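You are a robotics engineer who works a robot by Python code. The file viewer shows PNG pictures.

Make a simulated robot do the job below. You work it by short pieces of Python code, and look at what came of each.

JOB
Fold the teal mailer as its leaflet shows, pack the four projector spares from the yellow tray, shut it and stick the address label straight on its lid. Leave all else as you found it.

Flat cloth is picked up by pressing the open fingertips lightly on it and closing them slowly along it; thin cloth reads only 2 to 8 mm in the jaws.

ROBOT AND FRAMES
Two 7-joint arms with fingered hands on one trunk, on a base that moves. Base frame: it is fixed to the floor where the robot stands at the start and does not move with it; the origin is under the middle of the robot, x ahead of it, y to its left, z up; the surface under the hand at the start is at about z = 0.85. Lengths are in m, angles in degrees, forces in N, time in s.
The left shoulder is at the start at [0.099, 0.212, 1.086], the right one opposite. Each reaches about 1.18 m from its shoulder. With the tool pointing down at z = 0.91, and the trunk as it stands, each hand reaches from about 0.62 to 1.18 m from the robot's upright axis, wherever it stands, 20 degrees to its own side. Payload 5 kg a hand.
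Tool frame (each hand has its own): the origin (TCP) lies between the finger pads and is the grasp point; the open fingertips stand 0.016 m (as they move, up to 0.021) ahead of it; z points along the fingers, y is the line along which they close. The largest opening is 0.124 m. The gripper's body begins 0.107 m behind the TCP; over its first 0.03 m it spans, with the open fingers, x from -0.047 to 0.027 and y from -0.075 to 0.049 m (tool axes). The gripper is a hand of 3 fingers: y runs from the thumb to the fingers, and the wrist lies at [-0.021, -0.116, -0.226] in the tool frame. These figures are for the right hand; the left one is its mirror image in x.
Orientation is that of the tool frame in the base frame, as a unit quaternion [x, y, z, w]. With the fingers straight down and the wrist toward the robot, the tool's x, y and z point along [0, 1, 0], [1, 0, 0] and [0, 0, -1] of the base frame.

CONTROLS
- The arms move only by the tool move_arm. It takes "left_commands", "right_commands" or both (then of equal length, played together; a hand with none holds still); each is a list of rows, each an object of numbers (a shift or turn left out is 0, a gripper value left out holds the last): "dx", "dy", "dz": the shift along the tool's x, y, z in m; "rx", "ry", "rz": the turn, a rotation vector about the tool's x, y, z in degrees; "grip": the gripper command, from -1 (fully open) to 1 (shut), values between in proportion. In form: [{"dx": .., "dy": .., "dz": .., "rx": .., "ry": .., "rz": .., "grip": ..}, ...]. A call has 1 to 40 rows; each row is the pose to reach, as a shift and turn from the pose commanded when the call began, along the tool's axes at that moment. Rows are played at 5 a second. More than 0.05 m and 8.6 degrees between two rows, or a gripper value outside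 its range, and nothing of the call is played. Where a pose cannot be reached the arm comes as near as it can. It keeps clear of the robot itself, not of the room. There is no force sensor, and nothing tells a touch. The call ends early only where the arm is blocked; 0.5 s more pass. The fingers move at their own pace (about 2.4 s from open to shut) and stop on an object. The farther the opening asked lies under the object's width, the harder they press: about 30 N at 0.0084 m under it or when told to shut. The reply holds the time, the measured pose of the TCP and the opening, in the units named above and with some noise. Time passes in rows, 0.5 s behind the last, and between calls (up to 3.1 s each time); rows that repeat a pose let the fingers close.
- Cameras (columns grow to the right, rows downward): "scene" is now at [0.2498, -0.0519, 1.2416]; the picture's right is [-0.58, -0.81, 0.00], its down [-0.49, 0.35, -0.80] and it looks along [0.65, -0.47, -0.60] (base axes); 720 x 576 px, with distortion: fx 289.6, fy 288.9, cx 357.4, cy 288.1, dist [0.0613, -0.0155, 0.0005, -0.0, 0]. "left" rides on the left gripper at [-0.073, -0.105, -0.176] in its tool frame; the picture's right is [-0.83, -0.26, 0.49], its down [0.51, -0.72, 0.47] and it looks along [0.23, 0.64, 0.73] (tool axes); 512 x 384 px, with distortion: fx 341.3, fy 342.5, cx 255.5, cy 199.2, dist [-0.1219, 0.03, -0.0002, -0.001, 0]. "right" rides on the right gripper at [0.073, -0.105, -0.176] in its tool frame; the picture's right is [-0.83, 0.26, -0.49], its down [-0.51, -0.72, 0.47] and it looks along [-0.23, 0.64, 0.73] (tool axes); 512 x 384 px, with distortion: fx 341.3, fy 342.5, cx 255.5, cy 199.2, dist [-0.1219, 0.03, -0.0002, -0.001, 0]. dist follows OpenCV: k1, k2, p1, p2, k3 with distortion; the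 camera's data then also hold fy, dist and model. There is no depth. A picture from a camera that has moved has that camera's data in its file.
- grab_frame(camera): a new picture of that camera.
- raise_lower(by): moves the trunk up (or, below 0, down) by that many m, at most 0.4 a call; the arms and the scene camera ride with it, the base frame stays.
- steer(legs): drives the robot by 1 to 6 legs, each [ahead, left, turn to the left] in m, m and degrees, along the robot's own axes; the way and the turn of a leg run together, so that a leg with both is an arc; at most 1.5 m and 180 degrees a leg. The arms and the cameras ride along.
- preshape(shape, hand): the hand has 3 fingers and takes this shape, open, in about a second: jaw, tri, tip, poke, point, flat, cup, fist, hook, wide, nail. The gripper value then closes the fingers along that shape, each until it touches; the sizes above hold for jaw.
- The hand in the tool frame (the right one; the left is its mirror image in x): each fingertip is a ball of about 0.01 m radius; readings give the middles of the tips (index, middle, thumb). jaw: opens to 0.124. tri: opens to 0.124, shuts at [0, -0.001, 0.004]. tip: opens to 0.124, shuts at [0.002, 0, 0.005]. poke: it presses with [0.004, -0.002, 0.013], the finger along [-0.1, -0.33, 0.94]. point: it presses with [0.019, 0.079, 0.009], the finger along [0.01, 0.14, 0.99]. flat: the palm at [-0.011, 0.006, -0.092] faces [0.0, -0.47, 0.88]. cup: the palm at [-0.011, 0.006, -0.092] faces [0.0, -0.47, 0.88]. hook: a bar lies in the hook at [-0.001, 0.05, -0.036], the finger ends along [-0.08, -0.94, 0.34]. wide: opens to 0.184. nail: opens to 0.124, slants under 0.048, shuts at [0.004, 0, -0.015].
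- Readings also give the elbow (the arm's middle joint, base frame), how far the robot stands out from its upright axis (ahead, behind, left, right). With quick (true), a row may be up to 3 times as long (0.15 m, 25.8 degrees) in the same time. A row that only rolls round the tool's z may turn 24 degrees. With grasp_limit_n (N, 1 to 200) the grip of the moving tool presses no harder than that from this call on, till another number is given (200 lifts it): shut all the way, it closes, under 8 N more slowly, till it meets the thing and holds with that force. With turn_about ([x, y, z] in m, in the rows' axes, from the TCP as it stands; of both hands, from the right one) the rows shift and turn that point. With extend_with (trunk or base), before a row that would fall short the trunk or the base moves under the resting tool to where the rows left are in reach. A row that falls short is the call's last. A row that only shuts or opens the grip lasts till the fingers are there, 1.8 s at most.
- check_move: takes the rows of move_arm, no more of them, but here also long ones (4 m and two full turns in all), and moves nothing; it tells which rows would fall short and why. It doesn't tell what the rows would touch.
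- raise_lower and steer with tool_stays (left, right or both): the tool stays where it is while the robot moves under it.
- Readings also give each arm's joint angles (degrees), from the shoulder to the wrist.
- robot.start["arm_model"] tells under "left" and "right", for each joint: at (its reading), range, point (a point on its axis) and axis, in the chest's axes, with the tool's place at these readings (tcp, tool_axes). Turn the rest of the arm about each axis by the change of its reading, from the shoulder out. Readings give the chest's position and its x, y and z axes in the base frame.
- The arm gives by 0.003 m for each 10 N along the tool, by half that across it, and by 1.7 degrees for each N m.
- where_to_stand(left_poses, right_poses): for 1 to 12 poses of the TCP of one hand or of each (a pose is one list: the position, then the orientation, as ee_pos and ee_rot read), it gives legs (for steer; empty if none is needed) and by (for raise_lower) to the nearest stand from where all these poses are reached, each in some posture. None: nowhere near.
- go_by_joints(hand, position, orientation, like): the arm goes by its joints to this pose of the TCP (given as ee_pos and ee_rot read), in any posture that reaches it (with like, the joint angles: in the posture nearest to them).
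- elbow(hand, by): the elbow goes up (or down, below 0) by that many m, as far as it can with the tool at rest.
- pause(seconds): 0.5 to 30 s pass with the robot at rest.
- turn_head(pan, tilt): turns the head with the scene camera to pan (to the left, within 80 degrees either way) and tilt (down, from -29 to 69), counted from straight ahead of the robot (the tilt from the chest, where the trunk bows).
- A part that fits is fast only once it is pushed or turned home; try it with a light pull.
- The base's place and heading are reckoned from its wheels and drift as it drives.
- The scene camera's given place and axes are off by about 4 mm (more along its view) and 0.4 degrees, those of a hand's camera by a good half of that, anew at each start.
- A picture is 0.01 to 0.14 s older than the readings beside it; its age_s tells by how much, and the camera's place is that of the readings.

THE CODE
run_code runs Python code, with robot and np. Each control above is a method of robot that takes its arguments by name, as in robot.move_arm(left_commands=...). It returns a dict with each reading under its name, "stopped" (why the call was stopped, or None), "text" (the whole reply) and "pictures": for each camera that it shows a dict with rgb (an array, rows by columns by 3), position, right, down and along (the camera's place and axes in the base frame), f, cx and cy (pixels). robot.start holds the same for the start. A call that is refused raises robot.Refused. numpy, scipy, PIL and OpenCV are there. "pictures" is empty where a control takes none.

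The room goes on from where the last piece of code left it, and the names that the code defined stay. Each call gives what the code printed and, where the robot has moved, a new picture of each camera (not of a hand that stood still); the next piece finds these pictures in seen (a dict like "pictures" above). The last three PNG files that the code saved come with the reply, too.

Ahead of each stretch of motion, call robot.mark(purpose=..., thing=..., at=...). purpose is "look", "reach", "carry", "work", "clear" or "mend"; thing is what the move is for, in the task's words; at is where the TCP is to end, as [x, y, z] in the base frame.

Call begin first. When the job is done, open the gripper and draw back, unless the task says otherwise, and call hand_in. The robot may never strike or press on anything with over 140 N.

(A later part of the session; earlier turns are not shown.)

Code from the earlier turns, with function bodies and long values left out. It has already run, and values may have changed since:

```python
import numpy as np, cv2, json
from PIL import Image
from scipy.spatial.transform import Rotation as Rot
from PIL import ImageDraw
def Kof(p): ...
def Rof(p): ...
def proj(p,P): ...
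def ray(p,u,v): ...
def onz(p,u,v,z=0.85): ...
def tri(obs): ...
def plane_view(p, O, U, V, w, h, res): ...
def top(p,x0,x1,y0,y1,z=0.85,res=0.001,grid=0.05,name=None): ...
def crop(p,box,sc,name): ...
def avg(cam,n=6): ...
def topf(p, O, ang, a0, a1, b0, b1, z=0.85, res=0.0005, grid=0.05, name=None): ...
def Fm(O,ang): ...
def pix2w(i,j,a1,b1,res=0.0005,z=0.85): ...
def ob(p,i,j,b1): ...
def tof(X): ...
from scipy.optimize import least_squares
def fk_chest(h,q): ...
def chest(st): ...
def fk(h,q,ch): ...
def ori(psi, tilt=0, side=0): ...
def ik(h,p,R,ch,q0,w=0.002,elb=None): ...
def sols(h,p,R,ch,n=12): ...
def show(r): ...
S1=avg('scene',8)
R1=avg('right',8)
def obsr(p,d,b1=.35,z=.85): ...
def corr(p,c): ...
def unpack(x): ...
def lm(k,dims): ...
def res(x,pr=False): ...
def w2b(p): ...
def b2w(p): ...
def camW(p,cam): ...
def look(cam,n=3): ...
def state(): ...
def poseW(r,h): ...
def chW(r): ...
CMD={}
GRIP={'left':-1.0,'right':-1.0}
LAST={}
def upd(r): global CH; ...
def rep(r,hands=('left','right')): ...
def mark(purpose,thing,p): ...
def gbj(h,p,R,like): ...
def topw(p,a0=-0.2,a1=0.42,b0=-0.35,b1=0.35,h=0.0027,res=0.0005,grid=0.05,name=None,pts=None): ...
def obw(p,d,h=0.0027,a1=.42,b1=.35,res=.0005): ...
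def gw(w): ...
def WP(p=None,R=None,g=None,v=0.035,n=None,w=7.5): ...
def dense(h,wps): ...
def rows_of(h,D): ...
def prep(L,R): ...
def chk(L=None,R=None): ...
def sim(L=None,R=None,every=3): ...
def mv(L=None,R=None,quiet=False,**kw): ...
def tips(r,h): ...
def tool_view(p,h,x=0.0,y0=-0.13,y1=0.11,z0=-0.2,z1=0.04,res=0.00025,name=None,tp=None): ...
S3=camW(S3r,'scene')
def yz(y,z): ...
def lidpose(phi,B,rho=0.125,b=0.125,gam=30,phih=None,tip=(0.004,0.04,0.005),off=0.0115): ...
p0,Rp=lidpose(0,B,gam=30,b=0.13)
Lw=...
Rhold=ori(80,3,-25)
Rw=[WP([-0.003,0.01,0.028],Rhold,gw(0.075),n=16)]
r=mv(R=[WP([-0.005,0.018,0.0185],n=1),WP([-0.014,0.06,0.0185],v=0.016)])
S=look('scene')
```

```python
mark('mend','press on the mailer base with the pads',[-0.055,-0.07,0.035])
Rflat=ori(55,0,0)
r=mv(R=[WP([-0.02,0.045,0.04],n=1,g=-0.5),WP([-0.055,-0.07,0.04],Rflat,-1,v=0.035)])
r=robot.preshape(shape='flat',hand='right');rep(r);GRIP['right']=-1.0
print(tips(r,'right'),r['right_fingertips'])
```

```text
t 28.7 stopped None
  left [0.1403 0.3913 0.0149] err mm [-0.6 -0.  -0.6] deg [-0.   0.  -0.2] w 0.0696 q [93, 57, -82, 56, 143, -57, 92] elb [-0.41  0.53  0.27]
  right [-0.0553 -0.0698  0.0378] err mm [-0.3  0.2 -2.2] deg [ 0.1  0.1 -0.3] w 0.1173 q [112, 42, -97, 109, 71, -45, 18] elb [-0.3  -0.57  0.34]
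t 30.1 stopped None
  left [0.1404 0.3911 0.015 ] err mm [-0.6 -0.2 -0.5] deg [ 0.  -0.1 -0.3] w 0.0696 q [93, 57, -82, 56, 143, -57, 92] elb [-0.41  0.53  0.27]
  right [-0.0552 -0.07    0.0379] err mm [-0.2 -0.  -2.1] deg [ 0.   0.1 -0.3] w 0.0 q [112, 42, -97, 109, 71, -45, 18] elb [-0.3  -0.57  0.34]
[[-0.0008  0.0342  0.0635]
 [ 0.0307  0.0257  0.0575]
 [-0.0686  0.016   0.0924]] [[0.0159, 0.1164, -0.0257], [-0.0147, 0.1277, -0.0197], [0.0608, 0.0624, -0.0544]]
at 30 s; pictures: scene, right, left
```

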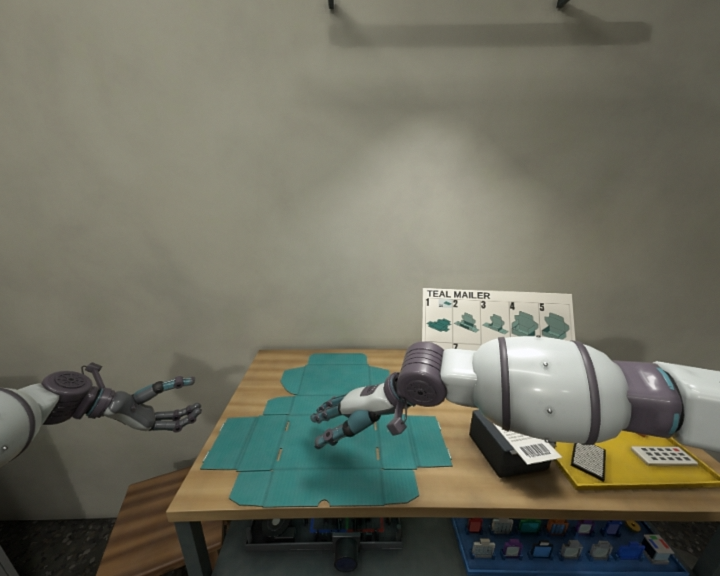

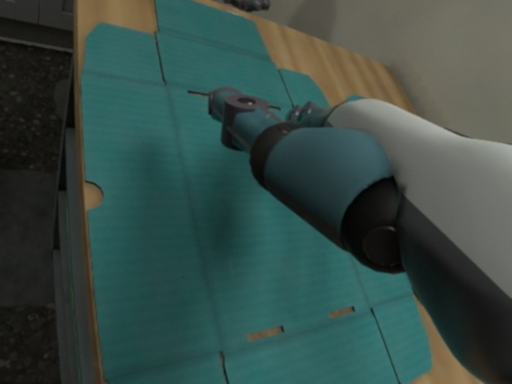

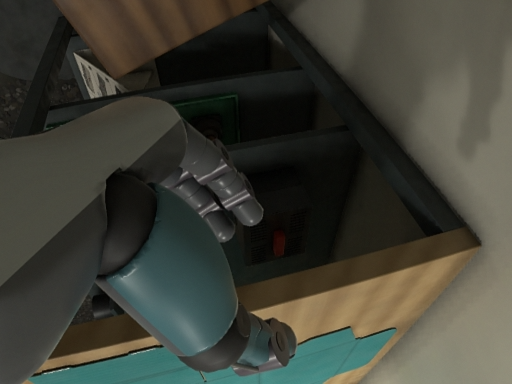

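```python
Rflat=ori(55,-8,-9)
TF=np.array(LAST['right_fingertips']);print((TF@Rflat.T))
mid=(TF[0]+TF[1])/2
def flat_at(a,b,h,R): return np.array([a,b,h])-R@mid
mark('reach','mailer base',flat_at(0.012,0.03,0.012,Rflat))
r=mv(R=[WP(flat_at(0.012,0.03,0.026,Rflat),Rflat,n=3)])
print(tips(r,'right'),r['right_fingertips'])
```

```text
[[ 0.0541  0.1072  0.0066]
 [ 0.0858  0.0977  0.004 ]
 [-0.0152  0.0953  0.0351]]
t 31.1 stopped None
  left [0.1405 0.3911 0.0147] err mm [-0.5 -0.2 -0.8] deg [ 0.1 -0.1 -0.2] w 0.0696 q [93, 57, -82, 56, 143, -57, 92] elb [-0.41  0.53  0.27]
  right [-0.0577 -0.074   0.0192] err mm [ 0.3 -1.6 -1.5] deg [ 0.1  0.2 -0.3] w 0.0 q [114, 37, -101, 109, 63, -55, 24] elb [-0.28 -0.54  0.35]
[[-0.0022  0.0353  0.0296]
 [ 0.0311  0.0269  0.0269]
 [-0.0606  0.022   0.0587]] [[0.016, 0.1183, -0.0298], [-0.0152, 0.1316, -0.0241], [0.0512, 0.0693, -0.0581]]
at 31 s; pictures: scene, right, left
```

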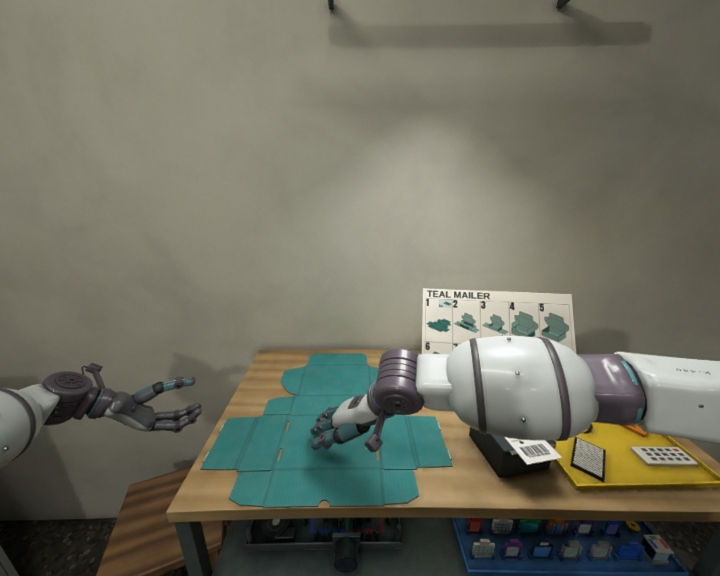

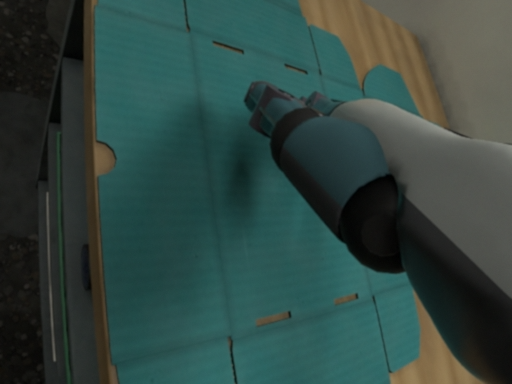

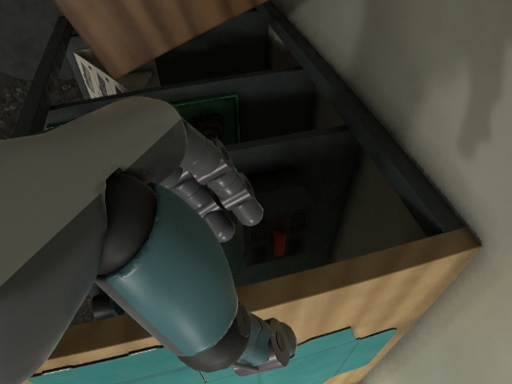

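```python
TF=np.array(LAST['right_fingertips']);mid=(TF[0]+TF[1])/2
Rflat=ori(55,-8,-12)
mark('work','slide the blank over the table edge',flat_at(-0.028,0.21,0.008,Rflat))
r=mv(R=[WP(flat_at(0.012,0.025,0.0085,Rflat),Rflat,n=3)])
print(tips(r,'right'),r['right_fingertips'])
r=mv(R=[WP(flat_at(0.004,0.06,0.0085,Rflat),v=0.012)])
print(tips(r,'right'),r['right_fingertips'])
S=look('scene');topw(S,b0=-0.3,b1=0.5,name='a.png',res=0.0007)
```

```text
t 32.2 stopped None
  left [0.14   0.3911 0.0154] err mm [-1.  -0.3 -0.1] deg [ 0.1 -0.1 -0. ] w 0.0696 q [93, 57, -82, 56, 143, -57, 92] elb [-0.41  0.53  0.27]
  right [-0.059  -0.0813  0.0006] err mm [ 0.2 -0.5  1.1] deg [ 0.3 -0.3  0.3] w 0.0 q [112, 37, -102, 111, 57, -55, 26] elb [-0.28 -0.54  0.34]
[[-0.0049  0.0299  0.0122]
 [ 0.0286  0.021   0.0113]
 [-0.0648  0.0158  0.0373]] [[0.0162, 0.1191, -0.0313], [-0.0155, 0.1318, -0.0252], [0.0512, 0.0693, -0.0581]]
t 33.3 stopped None
  left [0.1403 0.3911 0.0152] err mm [-0.7 -0.3 -0.3] deg [ 0.2 -0.2 -0.3] w 0.0696 q [94, 57, -82, 56, 142, -57, 93] elb [-0.41  0.53  0.27]
  right [-0.0667 -0.046   0.0002] err mm [ 0.6 -0.3  0.7] deg [ 0.6 -0.4 -0.2] w 0.1192 q [113, 34, -101, 111, 55, -57, 30] elb [-0.27 -0.51  0.33]
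[[-0.0122  0.0643  0.0117]
 [ 0.0218  0.0554  0.0115]
 [-0.0717  0.0509  0.0373]] [[0.0167, 0.1186, -0.0306], [-0.0155, 0.1318, -0.0252], [0.0512, 0.0693, -0.0581]]
at 33 s; pictures: scene, right, left, a.png
```

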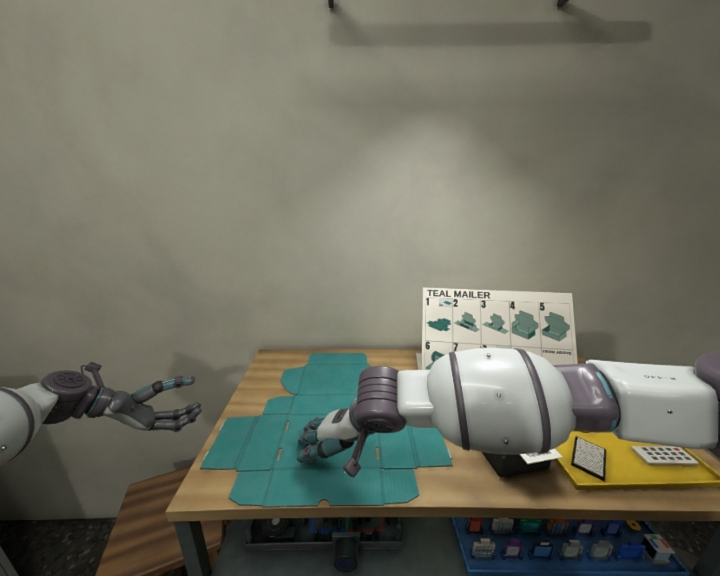

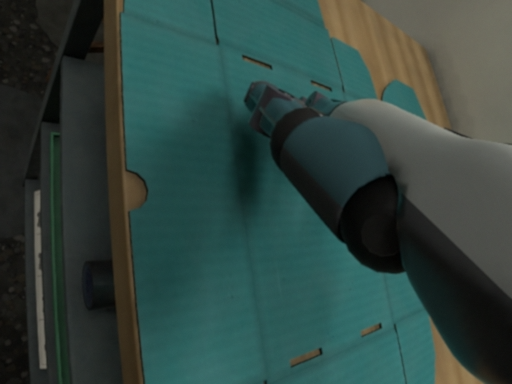

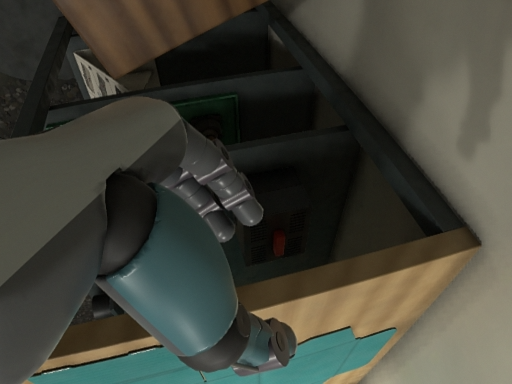

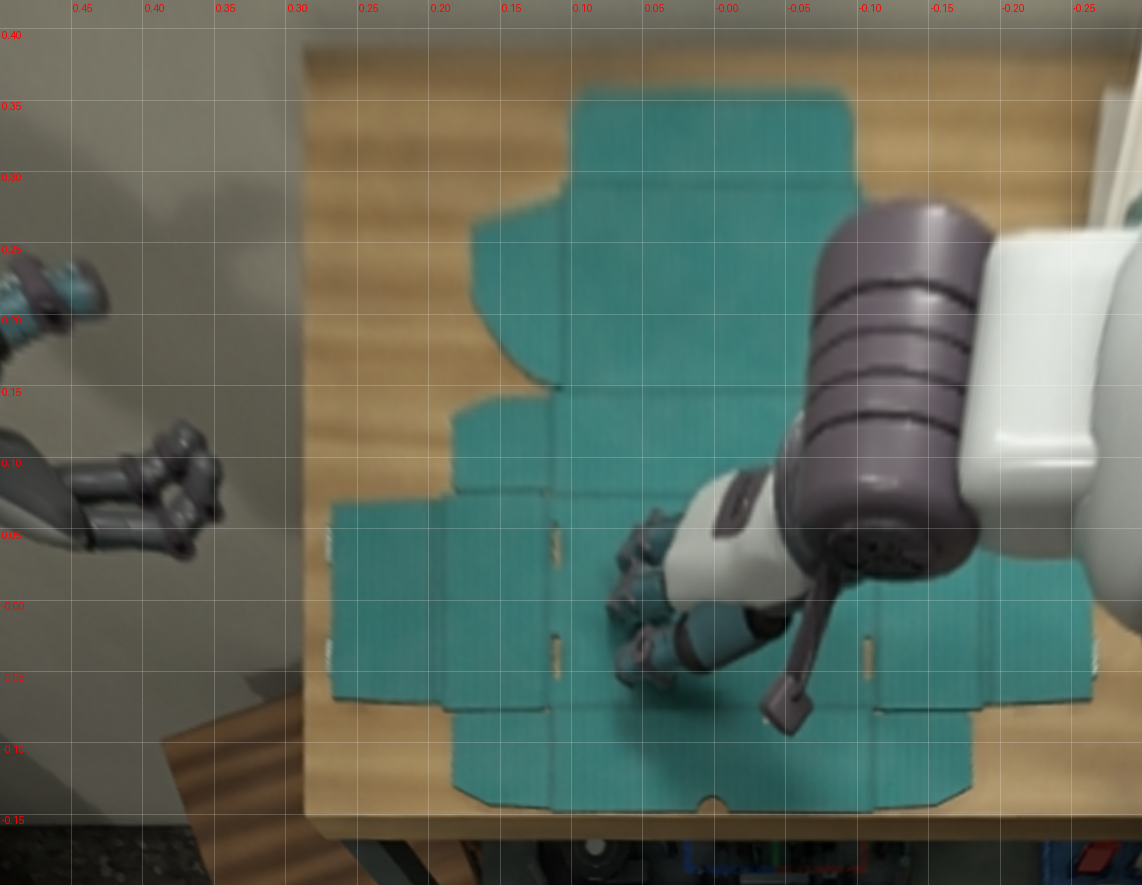

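```python
TF=np.array([[0.016, 0.1183, -0.0298], [-0.0152, 0.1316, -0.0241], [0.0512, 0.0693, -0.0581]])
f_=least_squares(lambda x:((TF[0]-TF[1])@ori(x[0],-25,x[1]).T)[1:]*100,[70,-15]);print(f_.x)
Rpush=ori(f_.x[0],-25,f_.x[1]);print(TF@Rpush.T-TF[0]@Rpush.T)
def idx_at(p,R): return np.array(p)-R@TF[0]
pL0,RL0=lidpose(0,[-0.023,0.2],gam=24,b=0.115)
Lw=[WP(pL0+[-0.015,0.085,-0.015],RL0,n=8)]
Rw=[WP(CMD['right'][0]+[0.005,-0.02,0.025],n=1),WP(idx_at([0.090,-0.197,0.04],Rpush),Rpush,v=0.04),WP(idx_at([0.090,-0.197,0.016],Rpush),v=0.015),WP(idx_at([0.089,-0.196,0.009],Rpush),n=1)]
sim(Lw,Rw);chk(Lw,Rw)
# printer and leaflet corners
S1w=camW(S1,'scene');R1w=camW(R1,'right')
crop(S3,(455,395,575,485),10,'a.png');crop(S1w,(290,270,390,345),12,'b.png')
```

```text
[ 73.7135 -19.0718]
[[ 0.      0.      0.    ]
 [ 0.0344  0.      0.    ]
 [-0.0556 -0.0176  0.0323]]
left 0 [0.144 0.393 0.015] [ 94.  56. -81.  54. 143. -58.  92.] e 0.0 0.0 elb [-0.4   0.53  0.26] wr [0.01 0.58 0.13]
left 3 [0.152 0.399 0.014] [ 94.  53. -81.  48. 143. -63.  88.] e 0.0 0.0 elb [-0.39  0.51  0.26] wr [0.03 0.59 0.13]
left 6 [0.161 0.404 0.013] [ 95.  50. -81.  40. 143. -69.  85.] e 0.0 0.0 elb [-0.36  0.49  0.26] wr [0.05 0.6  0.13]
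left 9 [0.164 0.406 0.012] [ 96.  48. -81.  37. 143. -71.  84.] e 0.0 0.0 elb [-0.35  0.48  0.25] wr [0.05 0.6  0.13]
left 11 [0.164 0.406 0.012] [ 96.  48. -81.  37. 143. -71.  84.] e 0.0 0.0 elb [-0.35  0.48  0.25] wr [0.05 0.6  0.13]
right 0 [-0.062 -0.066  0.024] [ 115.   36. -101.  111.   59.  -57.   27.] e 0.0 0.0 elb [-0.27 -0.53  0.35] wr [-0.13 -0.12  0.26]
right 3 [-0.015 -0.159  0.04 ] [ 118.   41. -102.  106.   68.  -57.    7.] e 0.0 0.0 elb [-0.3  -0.56  0.38] wr [-0.08 -0.19  0.28]
right 6 [ 0.032 -0.252  0.056] [ 121.   45. -103.   99.   76.  -58.  -12.] e 0.0 0.0 elb [-0.32 -0.59  0.39] wr [-0.03 -0.26  0.3 ]
right 9 [ 0.064 -0.314  0.055] [ 121.   46. -104.   93.   79.  -59.  -24.] e 0.0 0.0 elb [-0.32 -0.6   0.39] wr [ 0.   -0.31  0.3 ]
right 11 [ 0.063 -0.313  0.036] [ 120.   46. -104.   93.   78.  -58.  -24.] e 0.0 0.0 elb [-0.32 -0.59  0.38] wr [-0.   -0.3   0.28]
12 rows: every row is in reach
left fingertips at the last pose, as now bent (base frame): [[1.027, 0.141, 0.818], [1.002, 0.139, 0.817], [1.018, 0.141, 0.908]]
right fingertips at the last pose, as now bent (base frame): [[0.751, -0.4, 0.859], [0.784, -0.41, 0.86], [0.693, -0.399, 0.891]]
at 33 s; pictures: scene, a.png, b.png
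```

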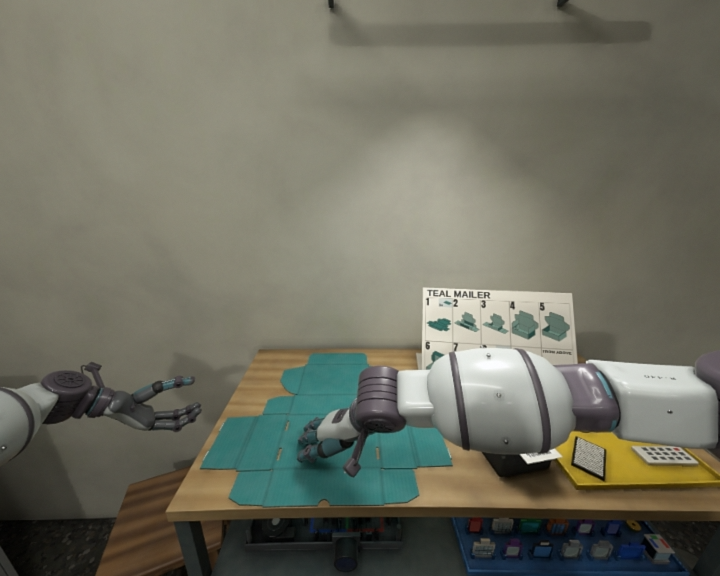

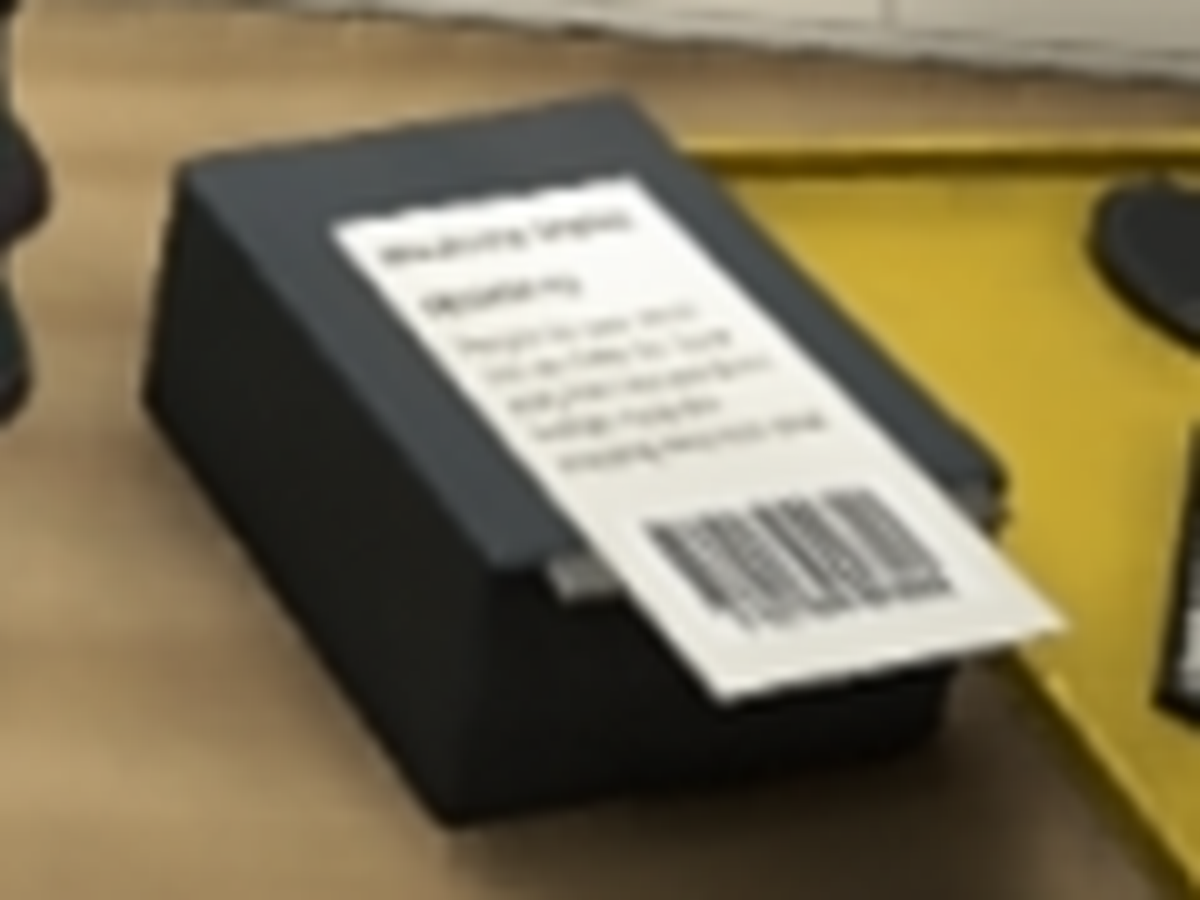

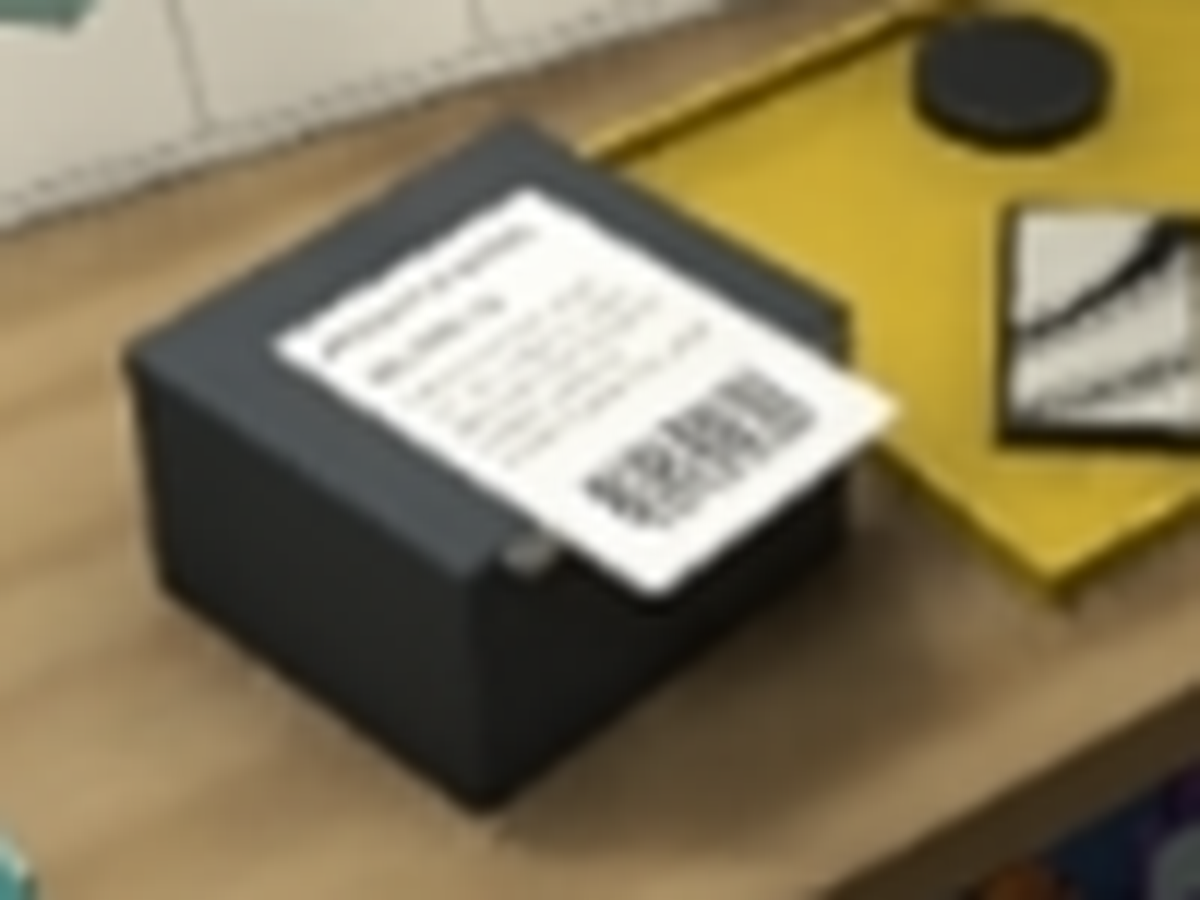

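```python
print('printer feet',onz(S3,455+14.5-.5,395+40-.5,0),onz(S3,455+45-.5,395+82.8-.5,0))
pL0,RL0=lidpose(0,[-0.023,0.2],gam=30,b=0.115)
Lw=[WP(pL0+[-0.012,0.085,-0.015],RL0,n=8)]
mark('reach','edge of the mailer blank',Rw[-1]['p'])
r=mv(Lw,Rw);print(tips(r,'right'))
mark('work','slide the blank over the table edge',idx_at([0.06,0.01,0.009],Rpush))
r=mv(R=[WP(idx_at([0.084,-0.187,0.009],Rpush),n=1),WP(idx_at([0.079,-0.15,0.009],Rpush),v=0.012)]);print(tips(r,'right'))
S=look('scene');topw(S,b0=-0.3,b1=0.5,h=0.0015,name='a.png',res=0.0007)
```

```text
printer feet [ 0.0136 -0.3322  0.    ] [-0.091  -0.3544  0.    ]
t 36.7 stopped None
  left [0.1657 0.4062 0.0124] err mm [-0.3 -0.1 -0.1] deg [ 0.  -0.1 -0.3] w 0.0696 q [94, 53, -80, 47, 142, -62, 90] elb [-0.38  0.51  0.26]
  right [ 0.0638 -0.3143  0.0358] err mm [ 1.1 -1.2 -0.2] deg [ 0.1 -0.   0.1] w 0.0 q [121, 46, -106, 93, 78, -57, -24] elb [-0.32 -0.59  0.38]
[[ 0.0896 -0.1959  0.0089]
 [ 0.1244 -0.1976  0.01  ]
 [ 0.0344 -0.2148  0.0414]]
t 38.2 stopped None
  left [0.1657 0.4062 0.0123] err mm [-0.3 -0.1 -0.2] deg [ 0.  -0.1 -0.1] w 0.0696 q [94, 52, -80, 46, 143, -62, 90] elb [-0.38  0.51  0.26]
  right [ 0.053  -0.2682  0.0373] err mm [ 0.3 -1.1  1.3] deg [ 0.2 -0.1 -0.1] w 0.119 q [120, 42, -105, 95, 76, -58, -18] elb [-0.31 -0.58  0.39]
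[[ 0.0795 -0.15    0.0126]
 [ 0.1143 -0.1532  0.0111]
 [ 0.0239 -0.1686  0.0429]]
at 38 s; pictures: scene, right, left, a.png
```

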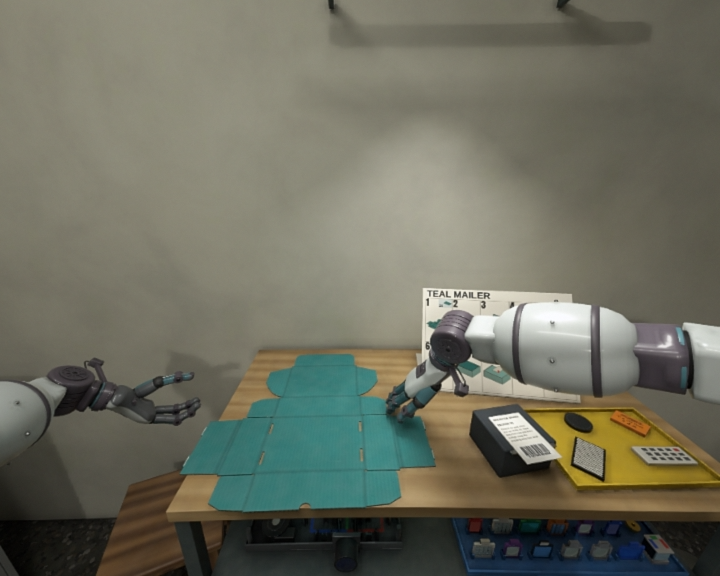

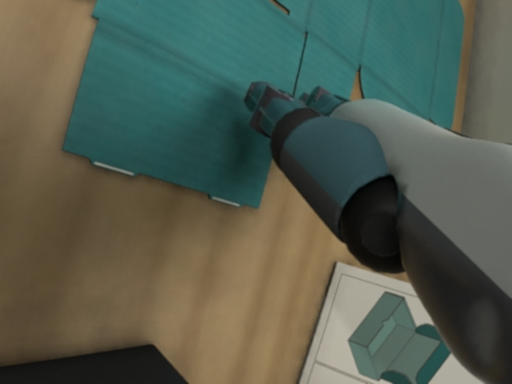

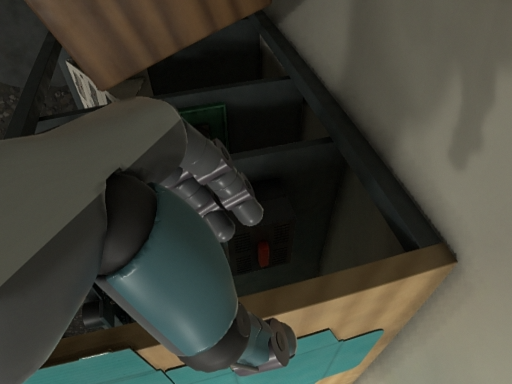

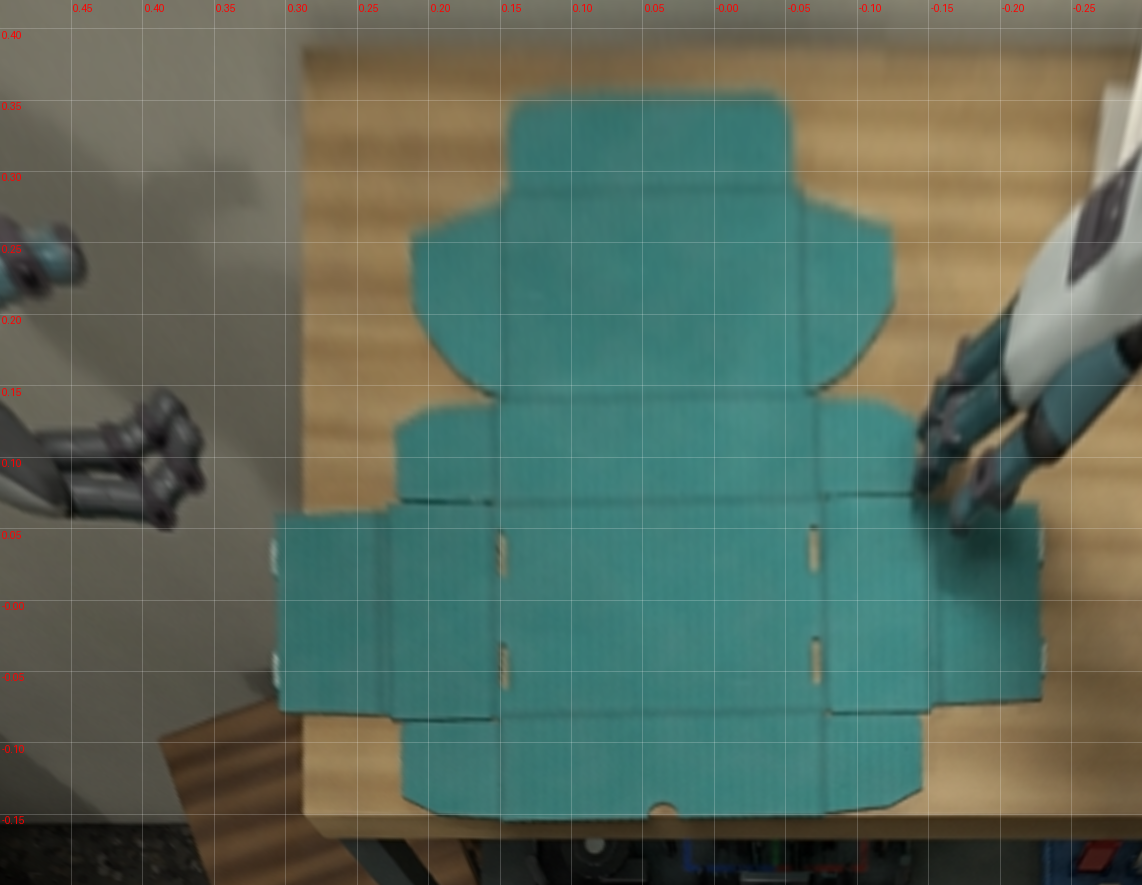

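```python
r=mv(R=[WP(idx_at([0.050,-0.07,0.008],Rpush),v=0.014)]);print(tips(r,'right'),r['right_fingertips'])
S=look('scene');topw(S,a0=-0.26,b0=-0.3,b1=0.5,h=0.0015,name='a.png',res=0.0007)
```

```text
t 40.1 stopped None
  left [0.1655 0.4063 0.0124] err mm [-0.4 -0.1 -0.1] deg [ 0.1 -0.1 -0.2] w 0.0696 q [94, 52, -80, 46, 143, -62, 90] elb [-0.38  0.51  0.26]
  right [ 0.024  -0.1858  0.0356] err mm [0.3 1.4 0.6] deg [ 0.4 -0.2  0.1] w 0.0 q [120, 37, -106, 99, 72, -60, -8] elb [-0.28 -0.54  0.39]
[[ 0.05   -0.0678  0.0099]
 [ 0.0837 -0.0693  0.0092]
 [-0.0054 -0.0863  0.0416]] [[0.0163, 0.1186, -0.0304], [-0.0145, 0.1306, -0.0234], [0.0512, 0.0693, -0.0581]]
at 40 s; pictures: scene, right, left, a.png
```

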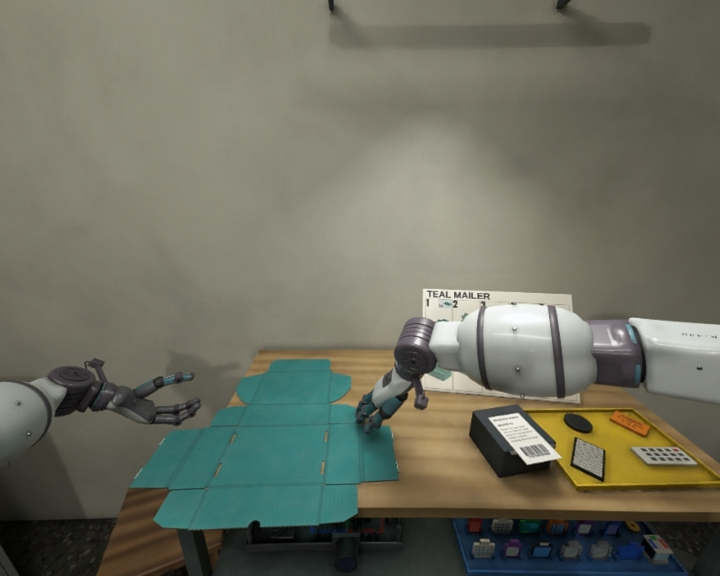

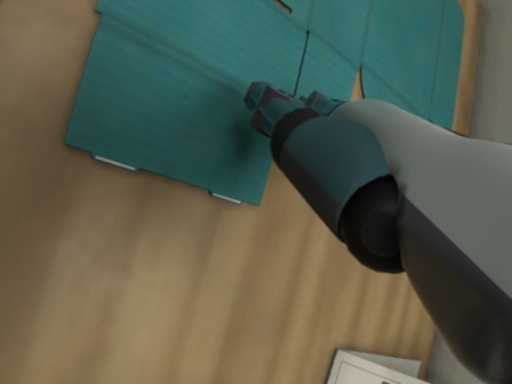

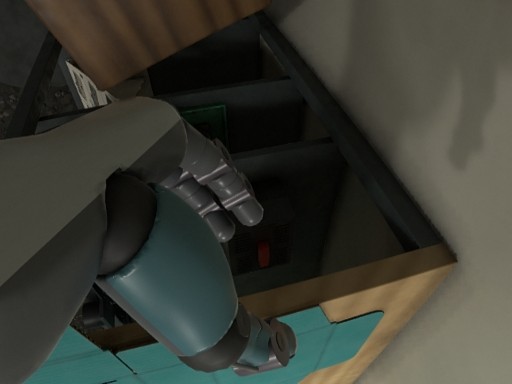

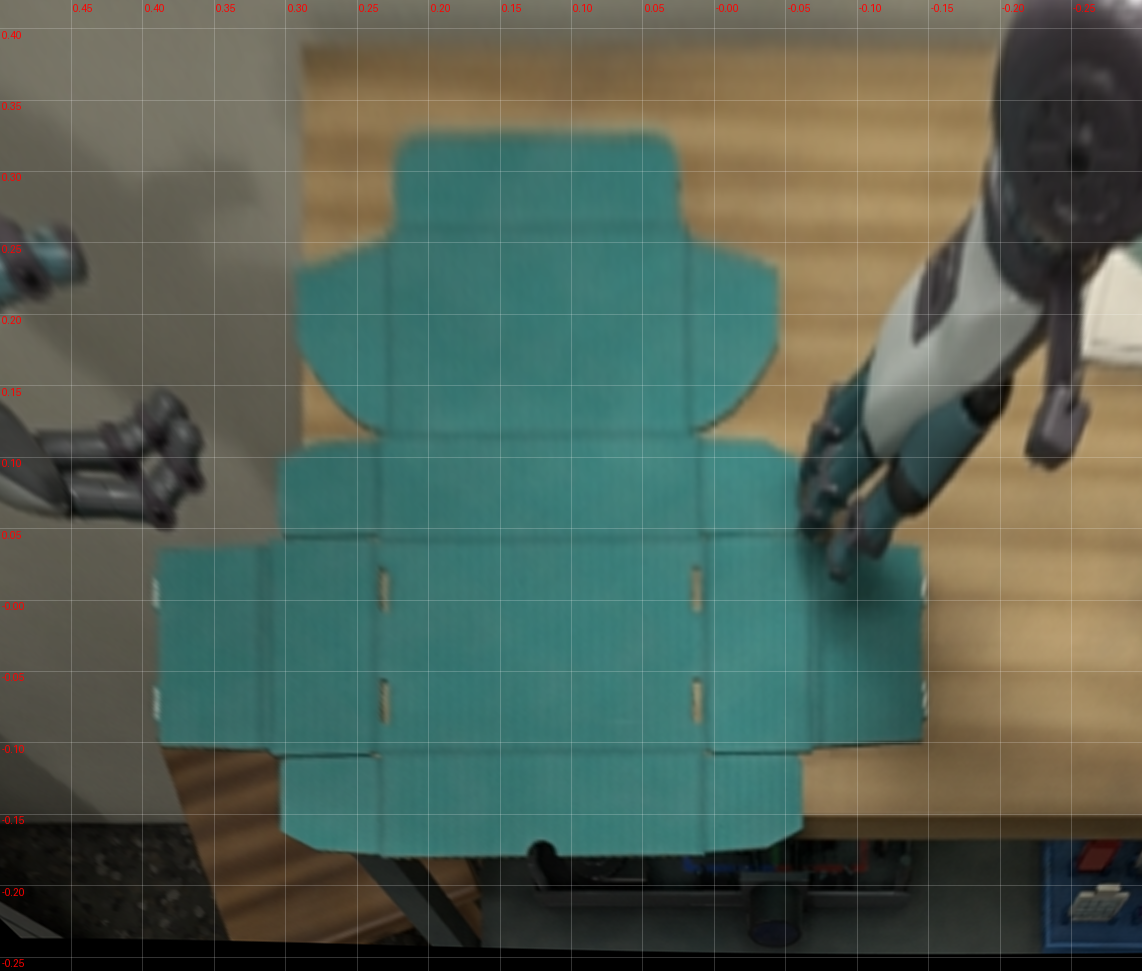

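```python
r=mv(R=[WP(idx_at([0.027,0.002,0.008],Rpush),v=0.014)]);print(tips(r,'right'),r['right_fingertips'])
S=look('scene');topw(S,a0=-0.26,b0=-0.3,b1=0.5,h=0.0015,name='a.png',res=0.0007)
Lc=look('left');topw(Lc,a0=-0.1,b0=0.1,b1=0.5,h=0.0015,name='b.png',res=0.0005)
```

```text
t 41.7 stopped None
  left [0.1658 0.4062 0.0122] err mm [-0.2 -0.1 -0.3] deg [ 0.  -0.1 -0.1] w 0.0696 q [94, 53, -80, 47, 142, -62, 90] elb [-0.38  0.51  0.26]
  right [ 0.0008 -0.116   0.0369] err mm [ 0.1 -0.9  1.9] deg [ 0.2 -0.1 -0.1] w 0.1191 q [121, 31, -105, 100, 70, -63, 0] elb [-0.25 -0.49  0.39]
[[ 0.0267  0.0003  0.0109]
 [ 0.0609  0.0001  0.01  ]
 [-0.0283 -0.0164  0.0425]] [[0.0162, 0.1171, -0.03], [-0.0145, 0.1306, -0.0234], [0.0512, 0.0693, -0.0581]]
at 42 s; pictures: scene, right, left, a.png, b.png
```

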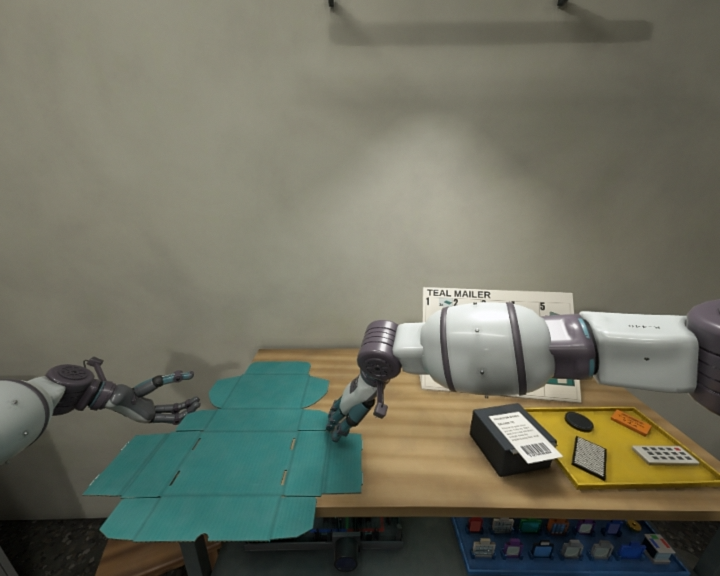

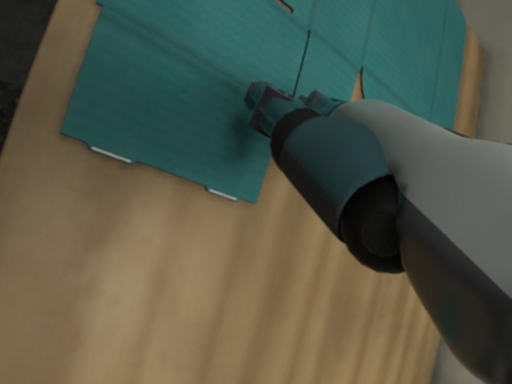

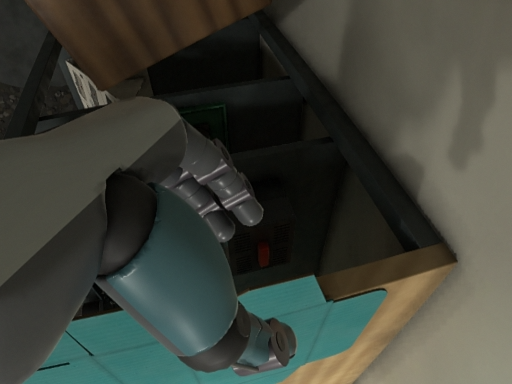

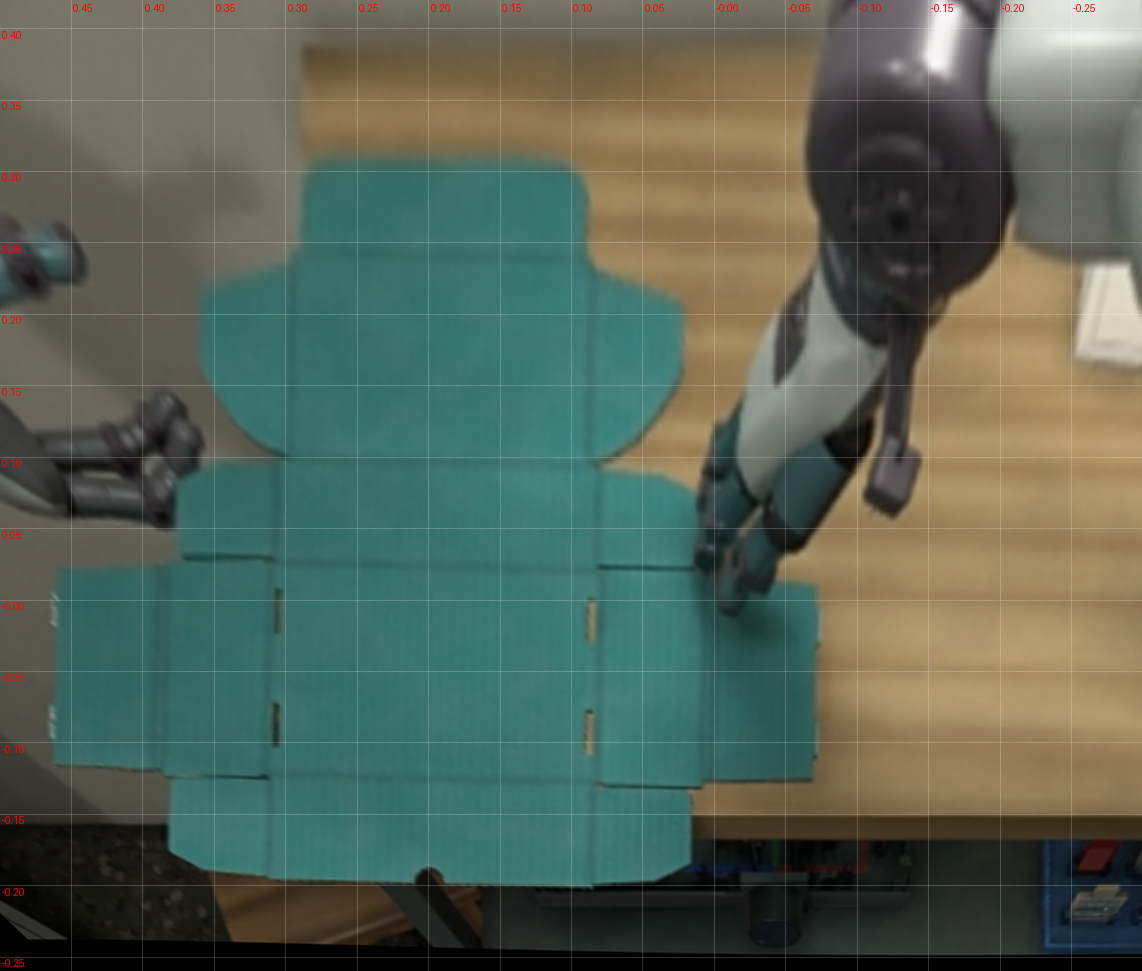

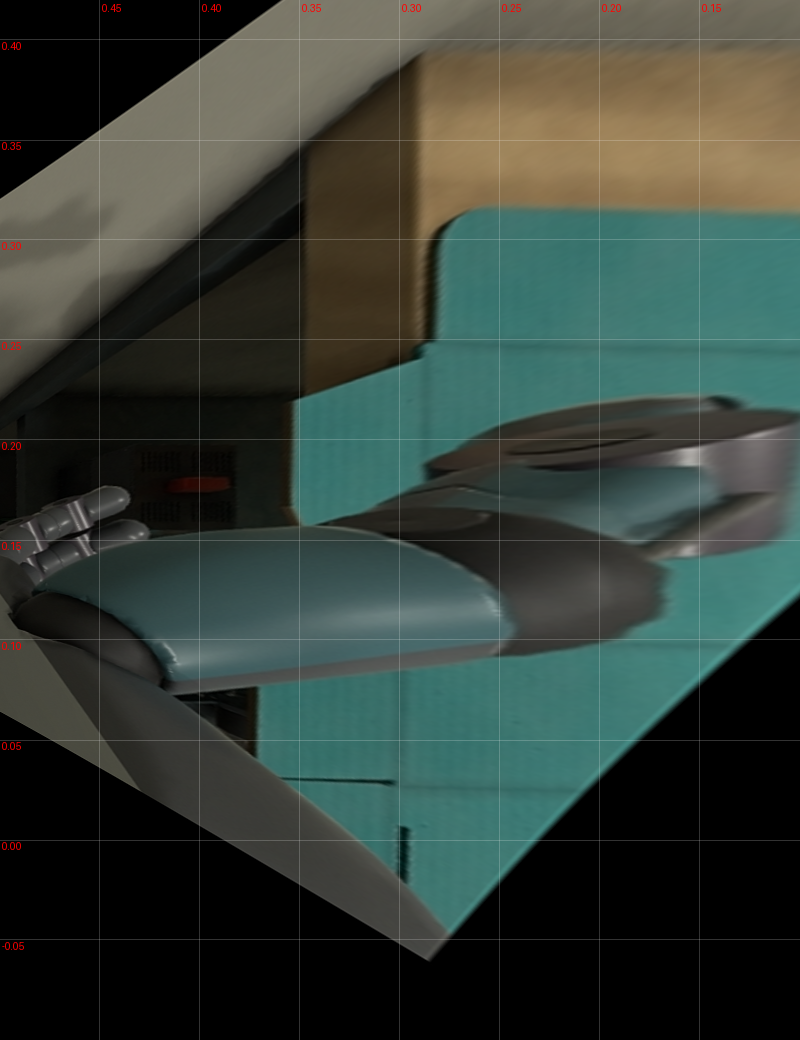

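```python
def sym(pts): return pts+[(a,-b) for a,b in pts[::-1]]
PAN={ # name: parent, hinge point(a,b), outward dir(a,b), polygon
 'base':(None,None,None,[(-.074,.1165),(.074,.1165),(.074,-.1165),(-.074,-.1165)]),
 'F':('base',(-.074,0),(-1,0),sym([(-.074,.113),(-.1465,.113)])),
 'K':('base',(.074,0),(1,0),sym([(.074,.113),(.1485,.113)])),
 'lid':('K',(.1485,0),(1,0),sym([(.1485,.1056),(.292,.1056)])),
 'tuck':('lid',(.292,0),(1,0),sym([(.292,.1),(.342,.1),(.355,.094),(.360,.081)])),
}
for sd,sg in(('L',1),('R',-1)):
    m=lambda P:[(a,b*sg) for a,b in P]
    PAN['eF'+sd]=('F',(0,.113*sg),(0,sg),m([(-.078,.113),(-.078,.179),(-.082,.183),(-.1294,.183),(-.1425,.158),(-.1445,.113)]))
    PAN['eK'+sd]=('K',(0,.113*sg),(0,sg),m([(.078,.113),(.078,.179),(.082,.183),(.1294,.183),(.1435,.158),(.146,.113)]))
    PAN['S'+sd]=('base',(0,.1165*sg),(0,sg),m([(-.076,.1165),(-.076,.19),(.076,.19),(.076,.1165)]))
    PAN['T'+sd]=('S'+sd,(0,.19*sg),(0,sg),m([(-.072,.19),(-.072,.197),(.072,.197),(.072,.19)]))
    PAN['I'+sd]=('T'+sd,(0,.197*sg),(0,sg),m([(-.0715,.197),(-.0686,.2675),(.0686,.2675),(.0715,.197)]))
    PAN['w'+sd]=('lid',(0,.1056*sg),(0,sg),m([(.1498,.1056),(.1545,.122),(.167,.137),(.1855,.152),(.2125,.169),(.2639,.169),(.286,.1056)]))
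HH=0.0014
def frames(M):
    T={}
    def get(n):
        if n in T: return T[n]
        par,hp,d,poly=PAN[n]
        if par is None: T[n]=(Rot.from_euler('z',M['yaw'],degrees=True).as_matrix(),np.array([M['a'],M['b'],M.get('h',0)+HH]))
        else:
            R,t=get(par);ax=np.cross([d[0],d[1],0],[0,0,1.]);Q=Rot.from_rotvec(ax*np.radians(M.get(n,0))).as_matrix();hp=np.array([hp[0],hp[1],0])
            T[n]=(R@Q,t+R@(hp-Q@hp))
        return T[n]
    for n in PAN:get(n)
    return T
def pt(M,n,a,b,off=0):
    R,t=frames(M)[n];return R@np.array([a,b,off])+t
def polys(M):
    T=frames(M);return {n:np.array([[a,b,0] for a,b in PAN[n][3]])@T[n][0].T+T[n][1] for n in PAN}
def overlay(p,M,name,box=None,sc=4,extra=None):
    H,W=p['rgb'].shape[:2]
    if box is None:
        uv=proj(p,np.vstack(list(polys(M).values())));uv=uv[uv[:,0]>-999]
        box=(int(max(0,uv[:,0].min()-25)),int(max(0,uv[:,1].min()-25)),int(min(W,uv[:,0].max()+25)),int(min(H,uv[:,1].max()+25)))
        sc=min(sc*2,1400/(box[2]-box[0]),1100/(box[3]-box[1]))
    im=Image.fromarray(p['rgb']).crop(box);im=im.resize((int(im.width*sc),int(im.height*sc)),Image.LANCZOS);d=ImageDraw.Draw(im,'RGBA')
    f=lambda P:[tuple(x) for x in (proj(p,P)+.5-box[:2])*sc]
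    if M:
      for n,P in polys(M).items():
        for i in range(len(P)):
            seg=np.linspace(P[i],P[(i+1)%len(P)],6)
            if (proj(p,seg)[:,0]>-999).all(): d.line(f(seg),fill=(255,255,0,150))
    if extra is not None:
        for u,v in f(extra): d.ellipse([u-3,v-3,u+3,v+3],outline=(255,0,0))
    im.save(name);print(name,'box',box,'sc',round(sc,3));return box,sc
def chain(pts,rs,n=4):
    out=[]
    for i in range(len(pts)-1):
        for t in np.linspace(0,1,n,endpoint=False): out.append([*(np.array(pts[i])*(1-t)+np.array(pts[i+1])*t),rs[i]*(1-t)+rs[i+1]*t])
    out.append([*pts[-1],rs[-1]]);return out
def hand_model(h,shape='jaw',w=0.05):
    S={}
    S['palm']=sum([chain([(x,-0.055,-0.15),(x,0.03,-0.103)],[.021,.017],5) for x in(-.02,0,.014)],[])
    S['wrist']=[[-.021,-.075,-.171,.037],[-.021,-.116,-.226,.068]]
    S['cam']=[[.073,-.105,-.176,.02],[.04,-.09,-.175,.012]]
    fr=[.012,.011,.0105,.01]
    if shape=='flat':
        S['index']=chain([(.013,.038,-.092),(.016,.1183,-.0298)],[.012,.01],8);S['middle']=chain([(-.014,.042,-.094),(-.0152,.1316,-.0241)],[.012,.01],8)
        S['thumb']=chain([(.015,-.035,-.11),(.04,.015,-.09),(.0512,.0693,-.0581)],[.017,.014,.01])
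    else:
        y=w/2+0.01;k=w/0.124
        S['index']=chain([(.012,.038,-.094),(.01,.038+.034*k,-.036-.007*k),(.009,y+.010-.007*k,-.012),(.009,y,.005)],fr)
        S['middle']=chain([(-.014,.04,-.097),(-.015,.045+.035*k,-.04-.01*k),(-.016,y+.014-.007*k,-.012),(-.016,y,.005)],fr)
        S['thumb']=chain([(.008,-.038,-.108),(.004,-.04-.026*k,-.058),(0,-.028-.047*k,-.02),(0,-y,.004)],[.018,.014,.012,.01])
    S={k:np.array(v,float) for k,v in S.items()}
    if h=='left':
        for v in S.values(): v[:,0]*=-1
    return S
def dist_poly(P,poly):
    poly=np.array(poly);q=P[:,:2];A=poly;Bq=np.roll(poly,-1,0);d=Bq-A
    t=np.clip(((q[:,None]-A)*d).sum(2)/(d*d).sum(1),0,1);e=np.linalg.norm(q[:,None]-A-t[...,None]*d,axis=2).min(1)
    cr=d[None,:,0]*(q[:,None,1]-A[None,:,1])-d[None,:,1]*(q[:,None,0]-A[None,:,0]);ins=(cr>=-1e-9).all(1)|(cr<=1e-9).all(1)
    e[ins]=0;return np.hypot(e,P[:,2])
def placed(h,p,R,shape,w): return {k:np.c_[v[:,:3]@R.T+p,v[:,3]] for k,v in hand_model(h,shape,w).items()}
def clear(h,p,R,M,shape='jaw',w=0.05,lim=0.012,other=None):
    T=frames(M);out=[]
    for k,v in placed(h,p,R,shape,w).items():
        for n in PAN:
            d=(dist_poly((v[:,:3]-T[n][1])@T[n][0],PAN[n][3])-v[:,3]-0.0014).min()
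            if d<lim: out.append((k,n,round(d*1000)))
        dx=np.maximum(-0.148-v[:,0],0);dy=np.maximum(v[:,1]-0.29,0);dz=np.maximum(v[:,2],0)
        d=(np.sqrt(dx**2+dy**2+dz**2)-v[:,3]).min()
        if d<lim: out.append((k,'table',round(d*1000)))
        if other:
            for k2,u in other.items():
                d=(np.linalg.norm(v[:,None,:3]-u[None,:,:3],axis=2)-v[:,None,3]-u[None,:,3]).min()
                if d<lim+0.015: out.append((k,'o_'+k2,round(d*1000)))
    return out
M=dict(a=-0.050,b=0.196,yaw=-1.6)
overlay(S,M,'a.png')
mid=(TF[0]+TF[1])/2
Rflat=ori(52,-8,-12);pH=flat_at(M['a']+0.008,M['b']+0.0,0.0075,Rflat)
for k in(100,110,120,130,140): print(k,clear('right',pH,Rflat,dict(M,K=k),'flat'))
```

```text
a.png box (56, 335, 386, 564) sc 4.242
100 [('index', 'base', -5), ('index', 'table', -2), ('middle', 'base', -6), ('middle', 'table', -3)]
110 [('index', 'base', -5), ('index', 'table', -2), ('middle', 'base', -6), ('middle', 'table', -3)]
120 [('index', 'base', -5), ('index', 'table', -2), ('middle', 'base', -6), ('middle', 'table', -3)]
130 [('palm', 'lid', 7), ('palm', 'tuck', 11), ('palm', 'wR', 8), ('wrist', 'tuck', 1), ('index', 'base', -5), ('index', 'table', -2), ('middle', 'base', -6), ('middle', 'table', -3)]
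140 [('palm', 'lid', -18), ('palm', 'tuck', -15), ('palm', 'wR', -14), ('wrist', 'lid', 11), ('wrist', 'tuck', 0), ('index', 'base', -5), ('index', 'table', -2), ('middle', 'base', -6), ('middle', 'K', 8), ('middle', 'lid', -7), ('middle', 'table', -3)]
at 42 s; pictures: a.png
```

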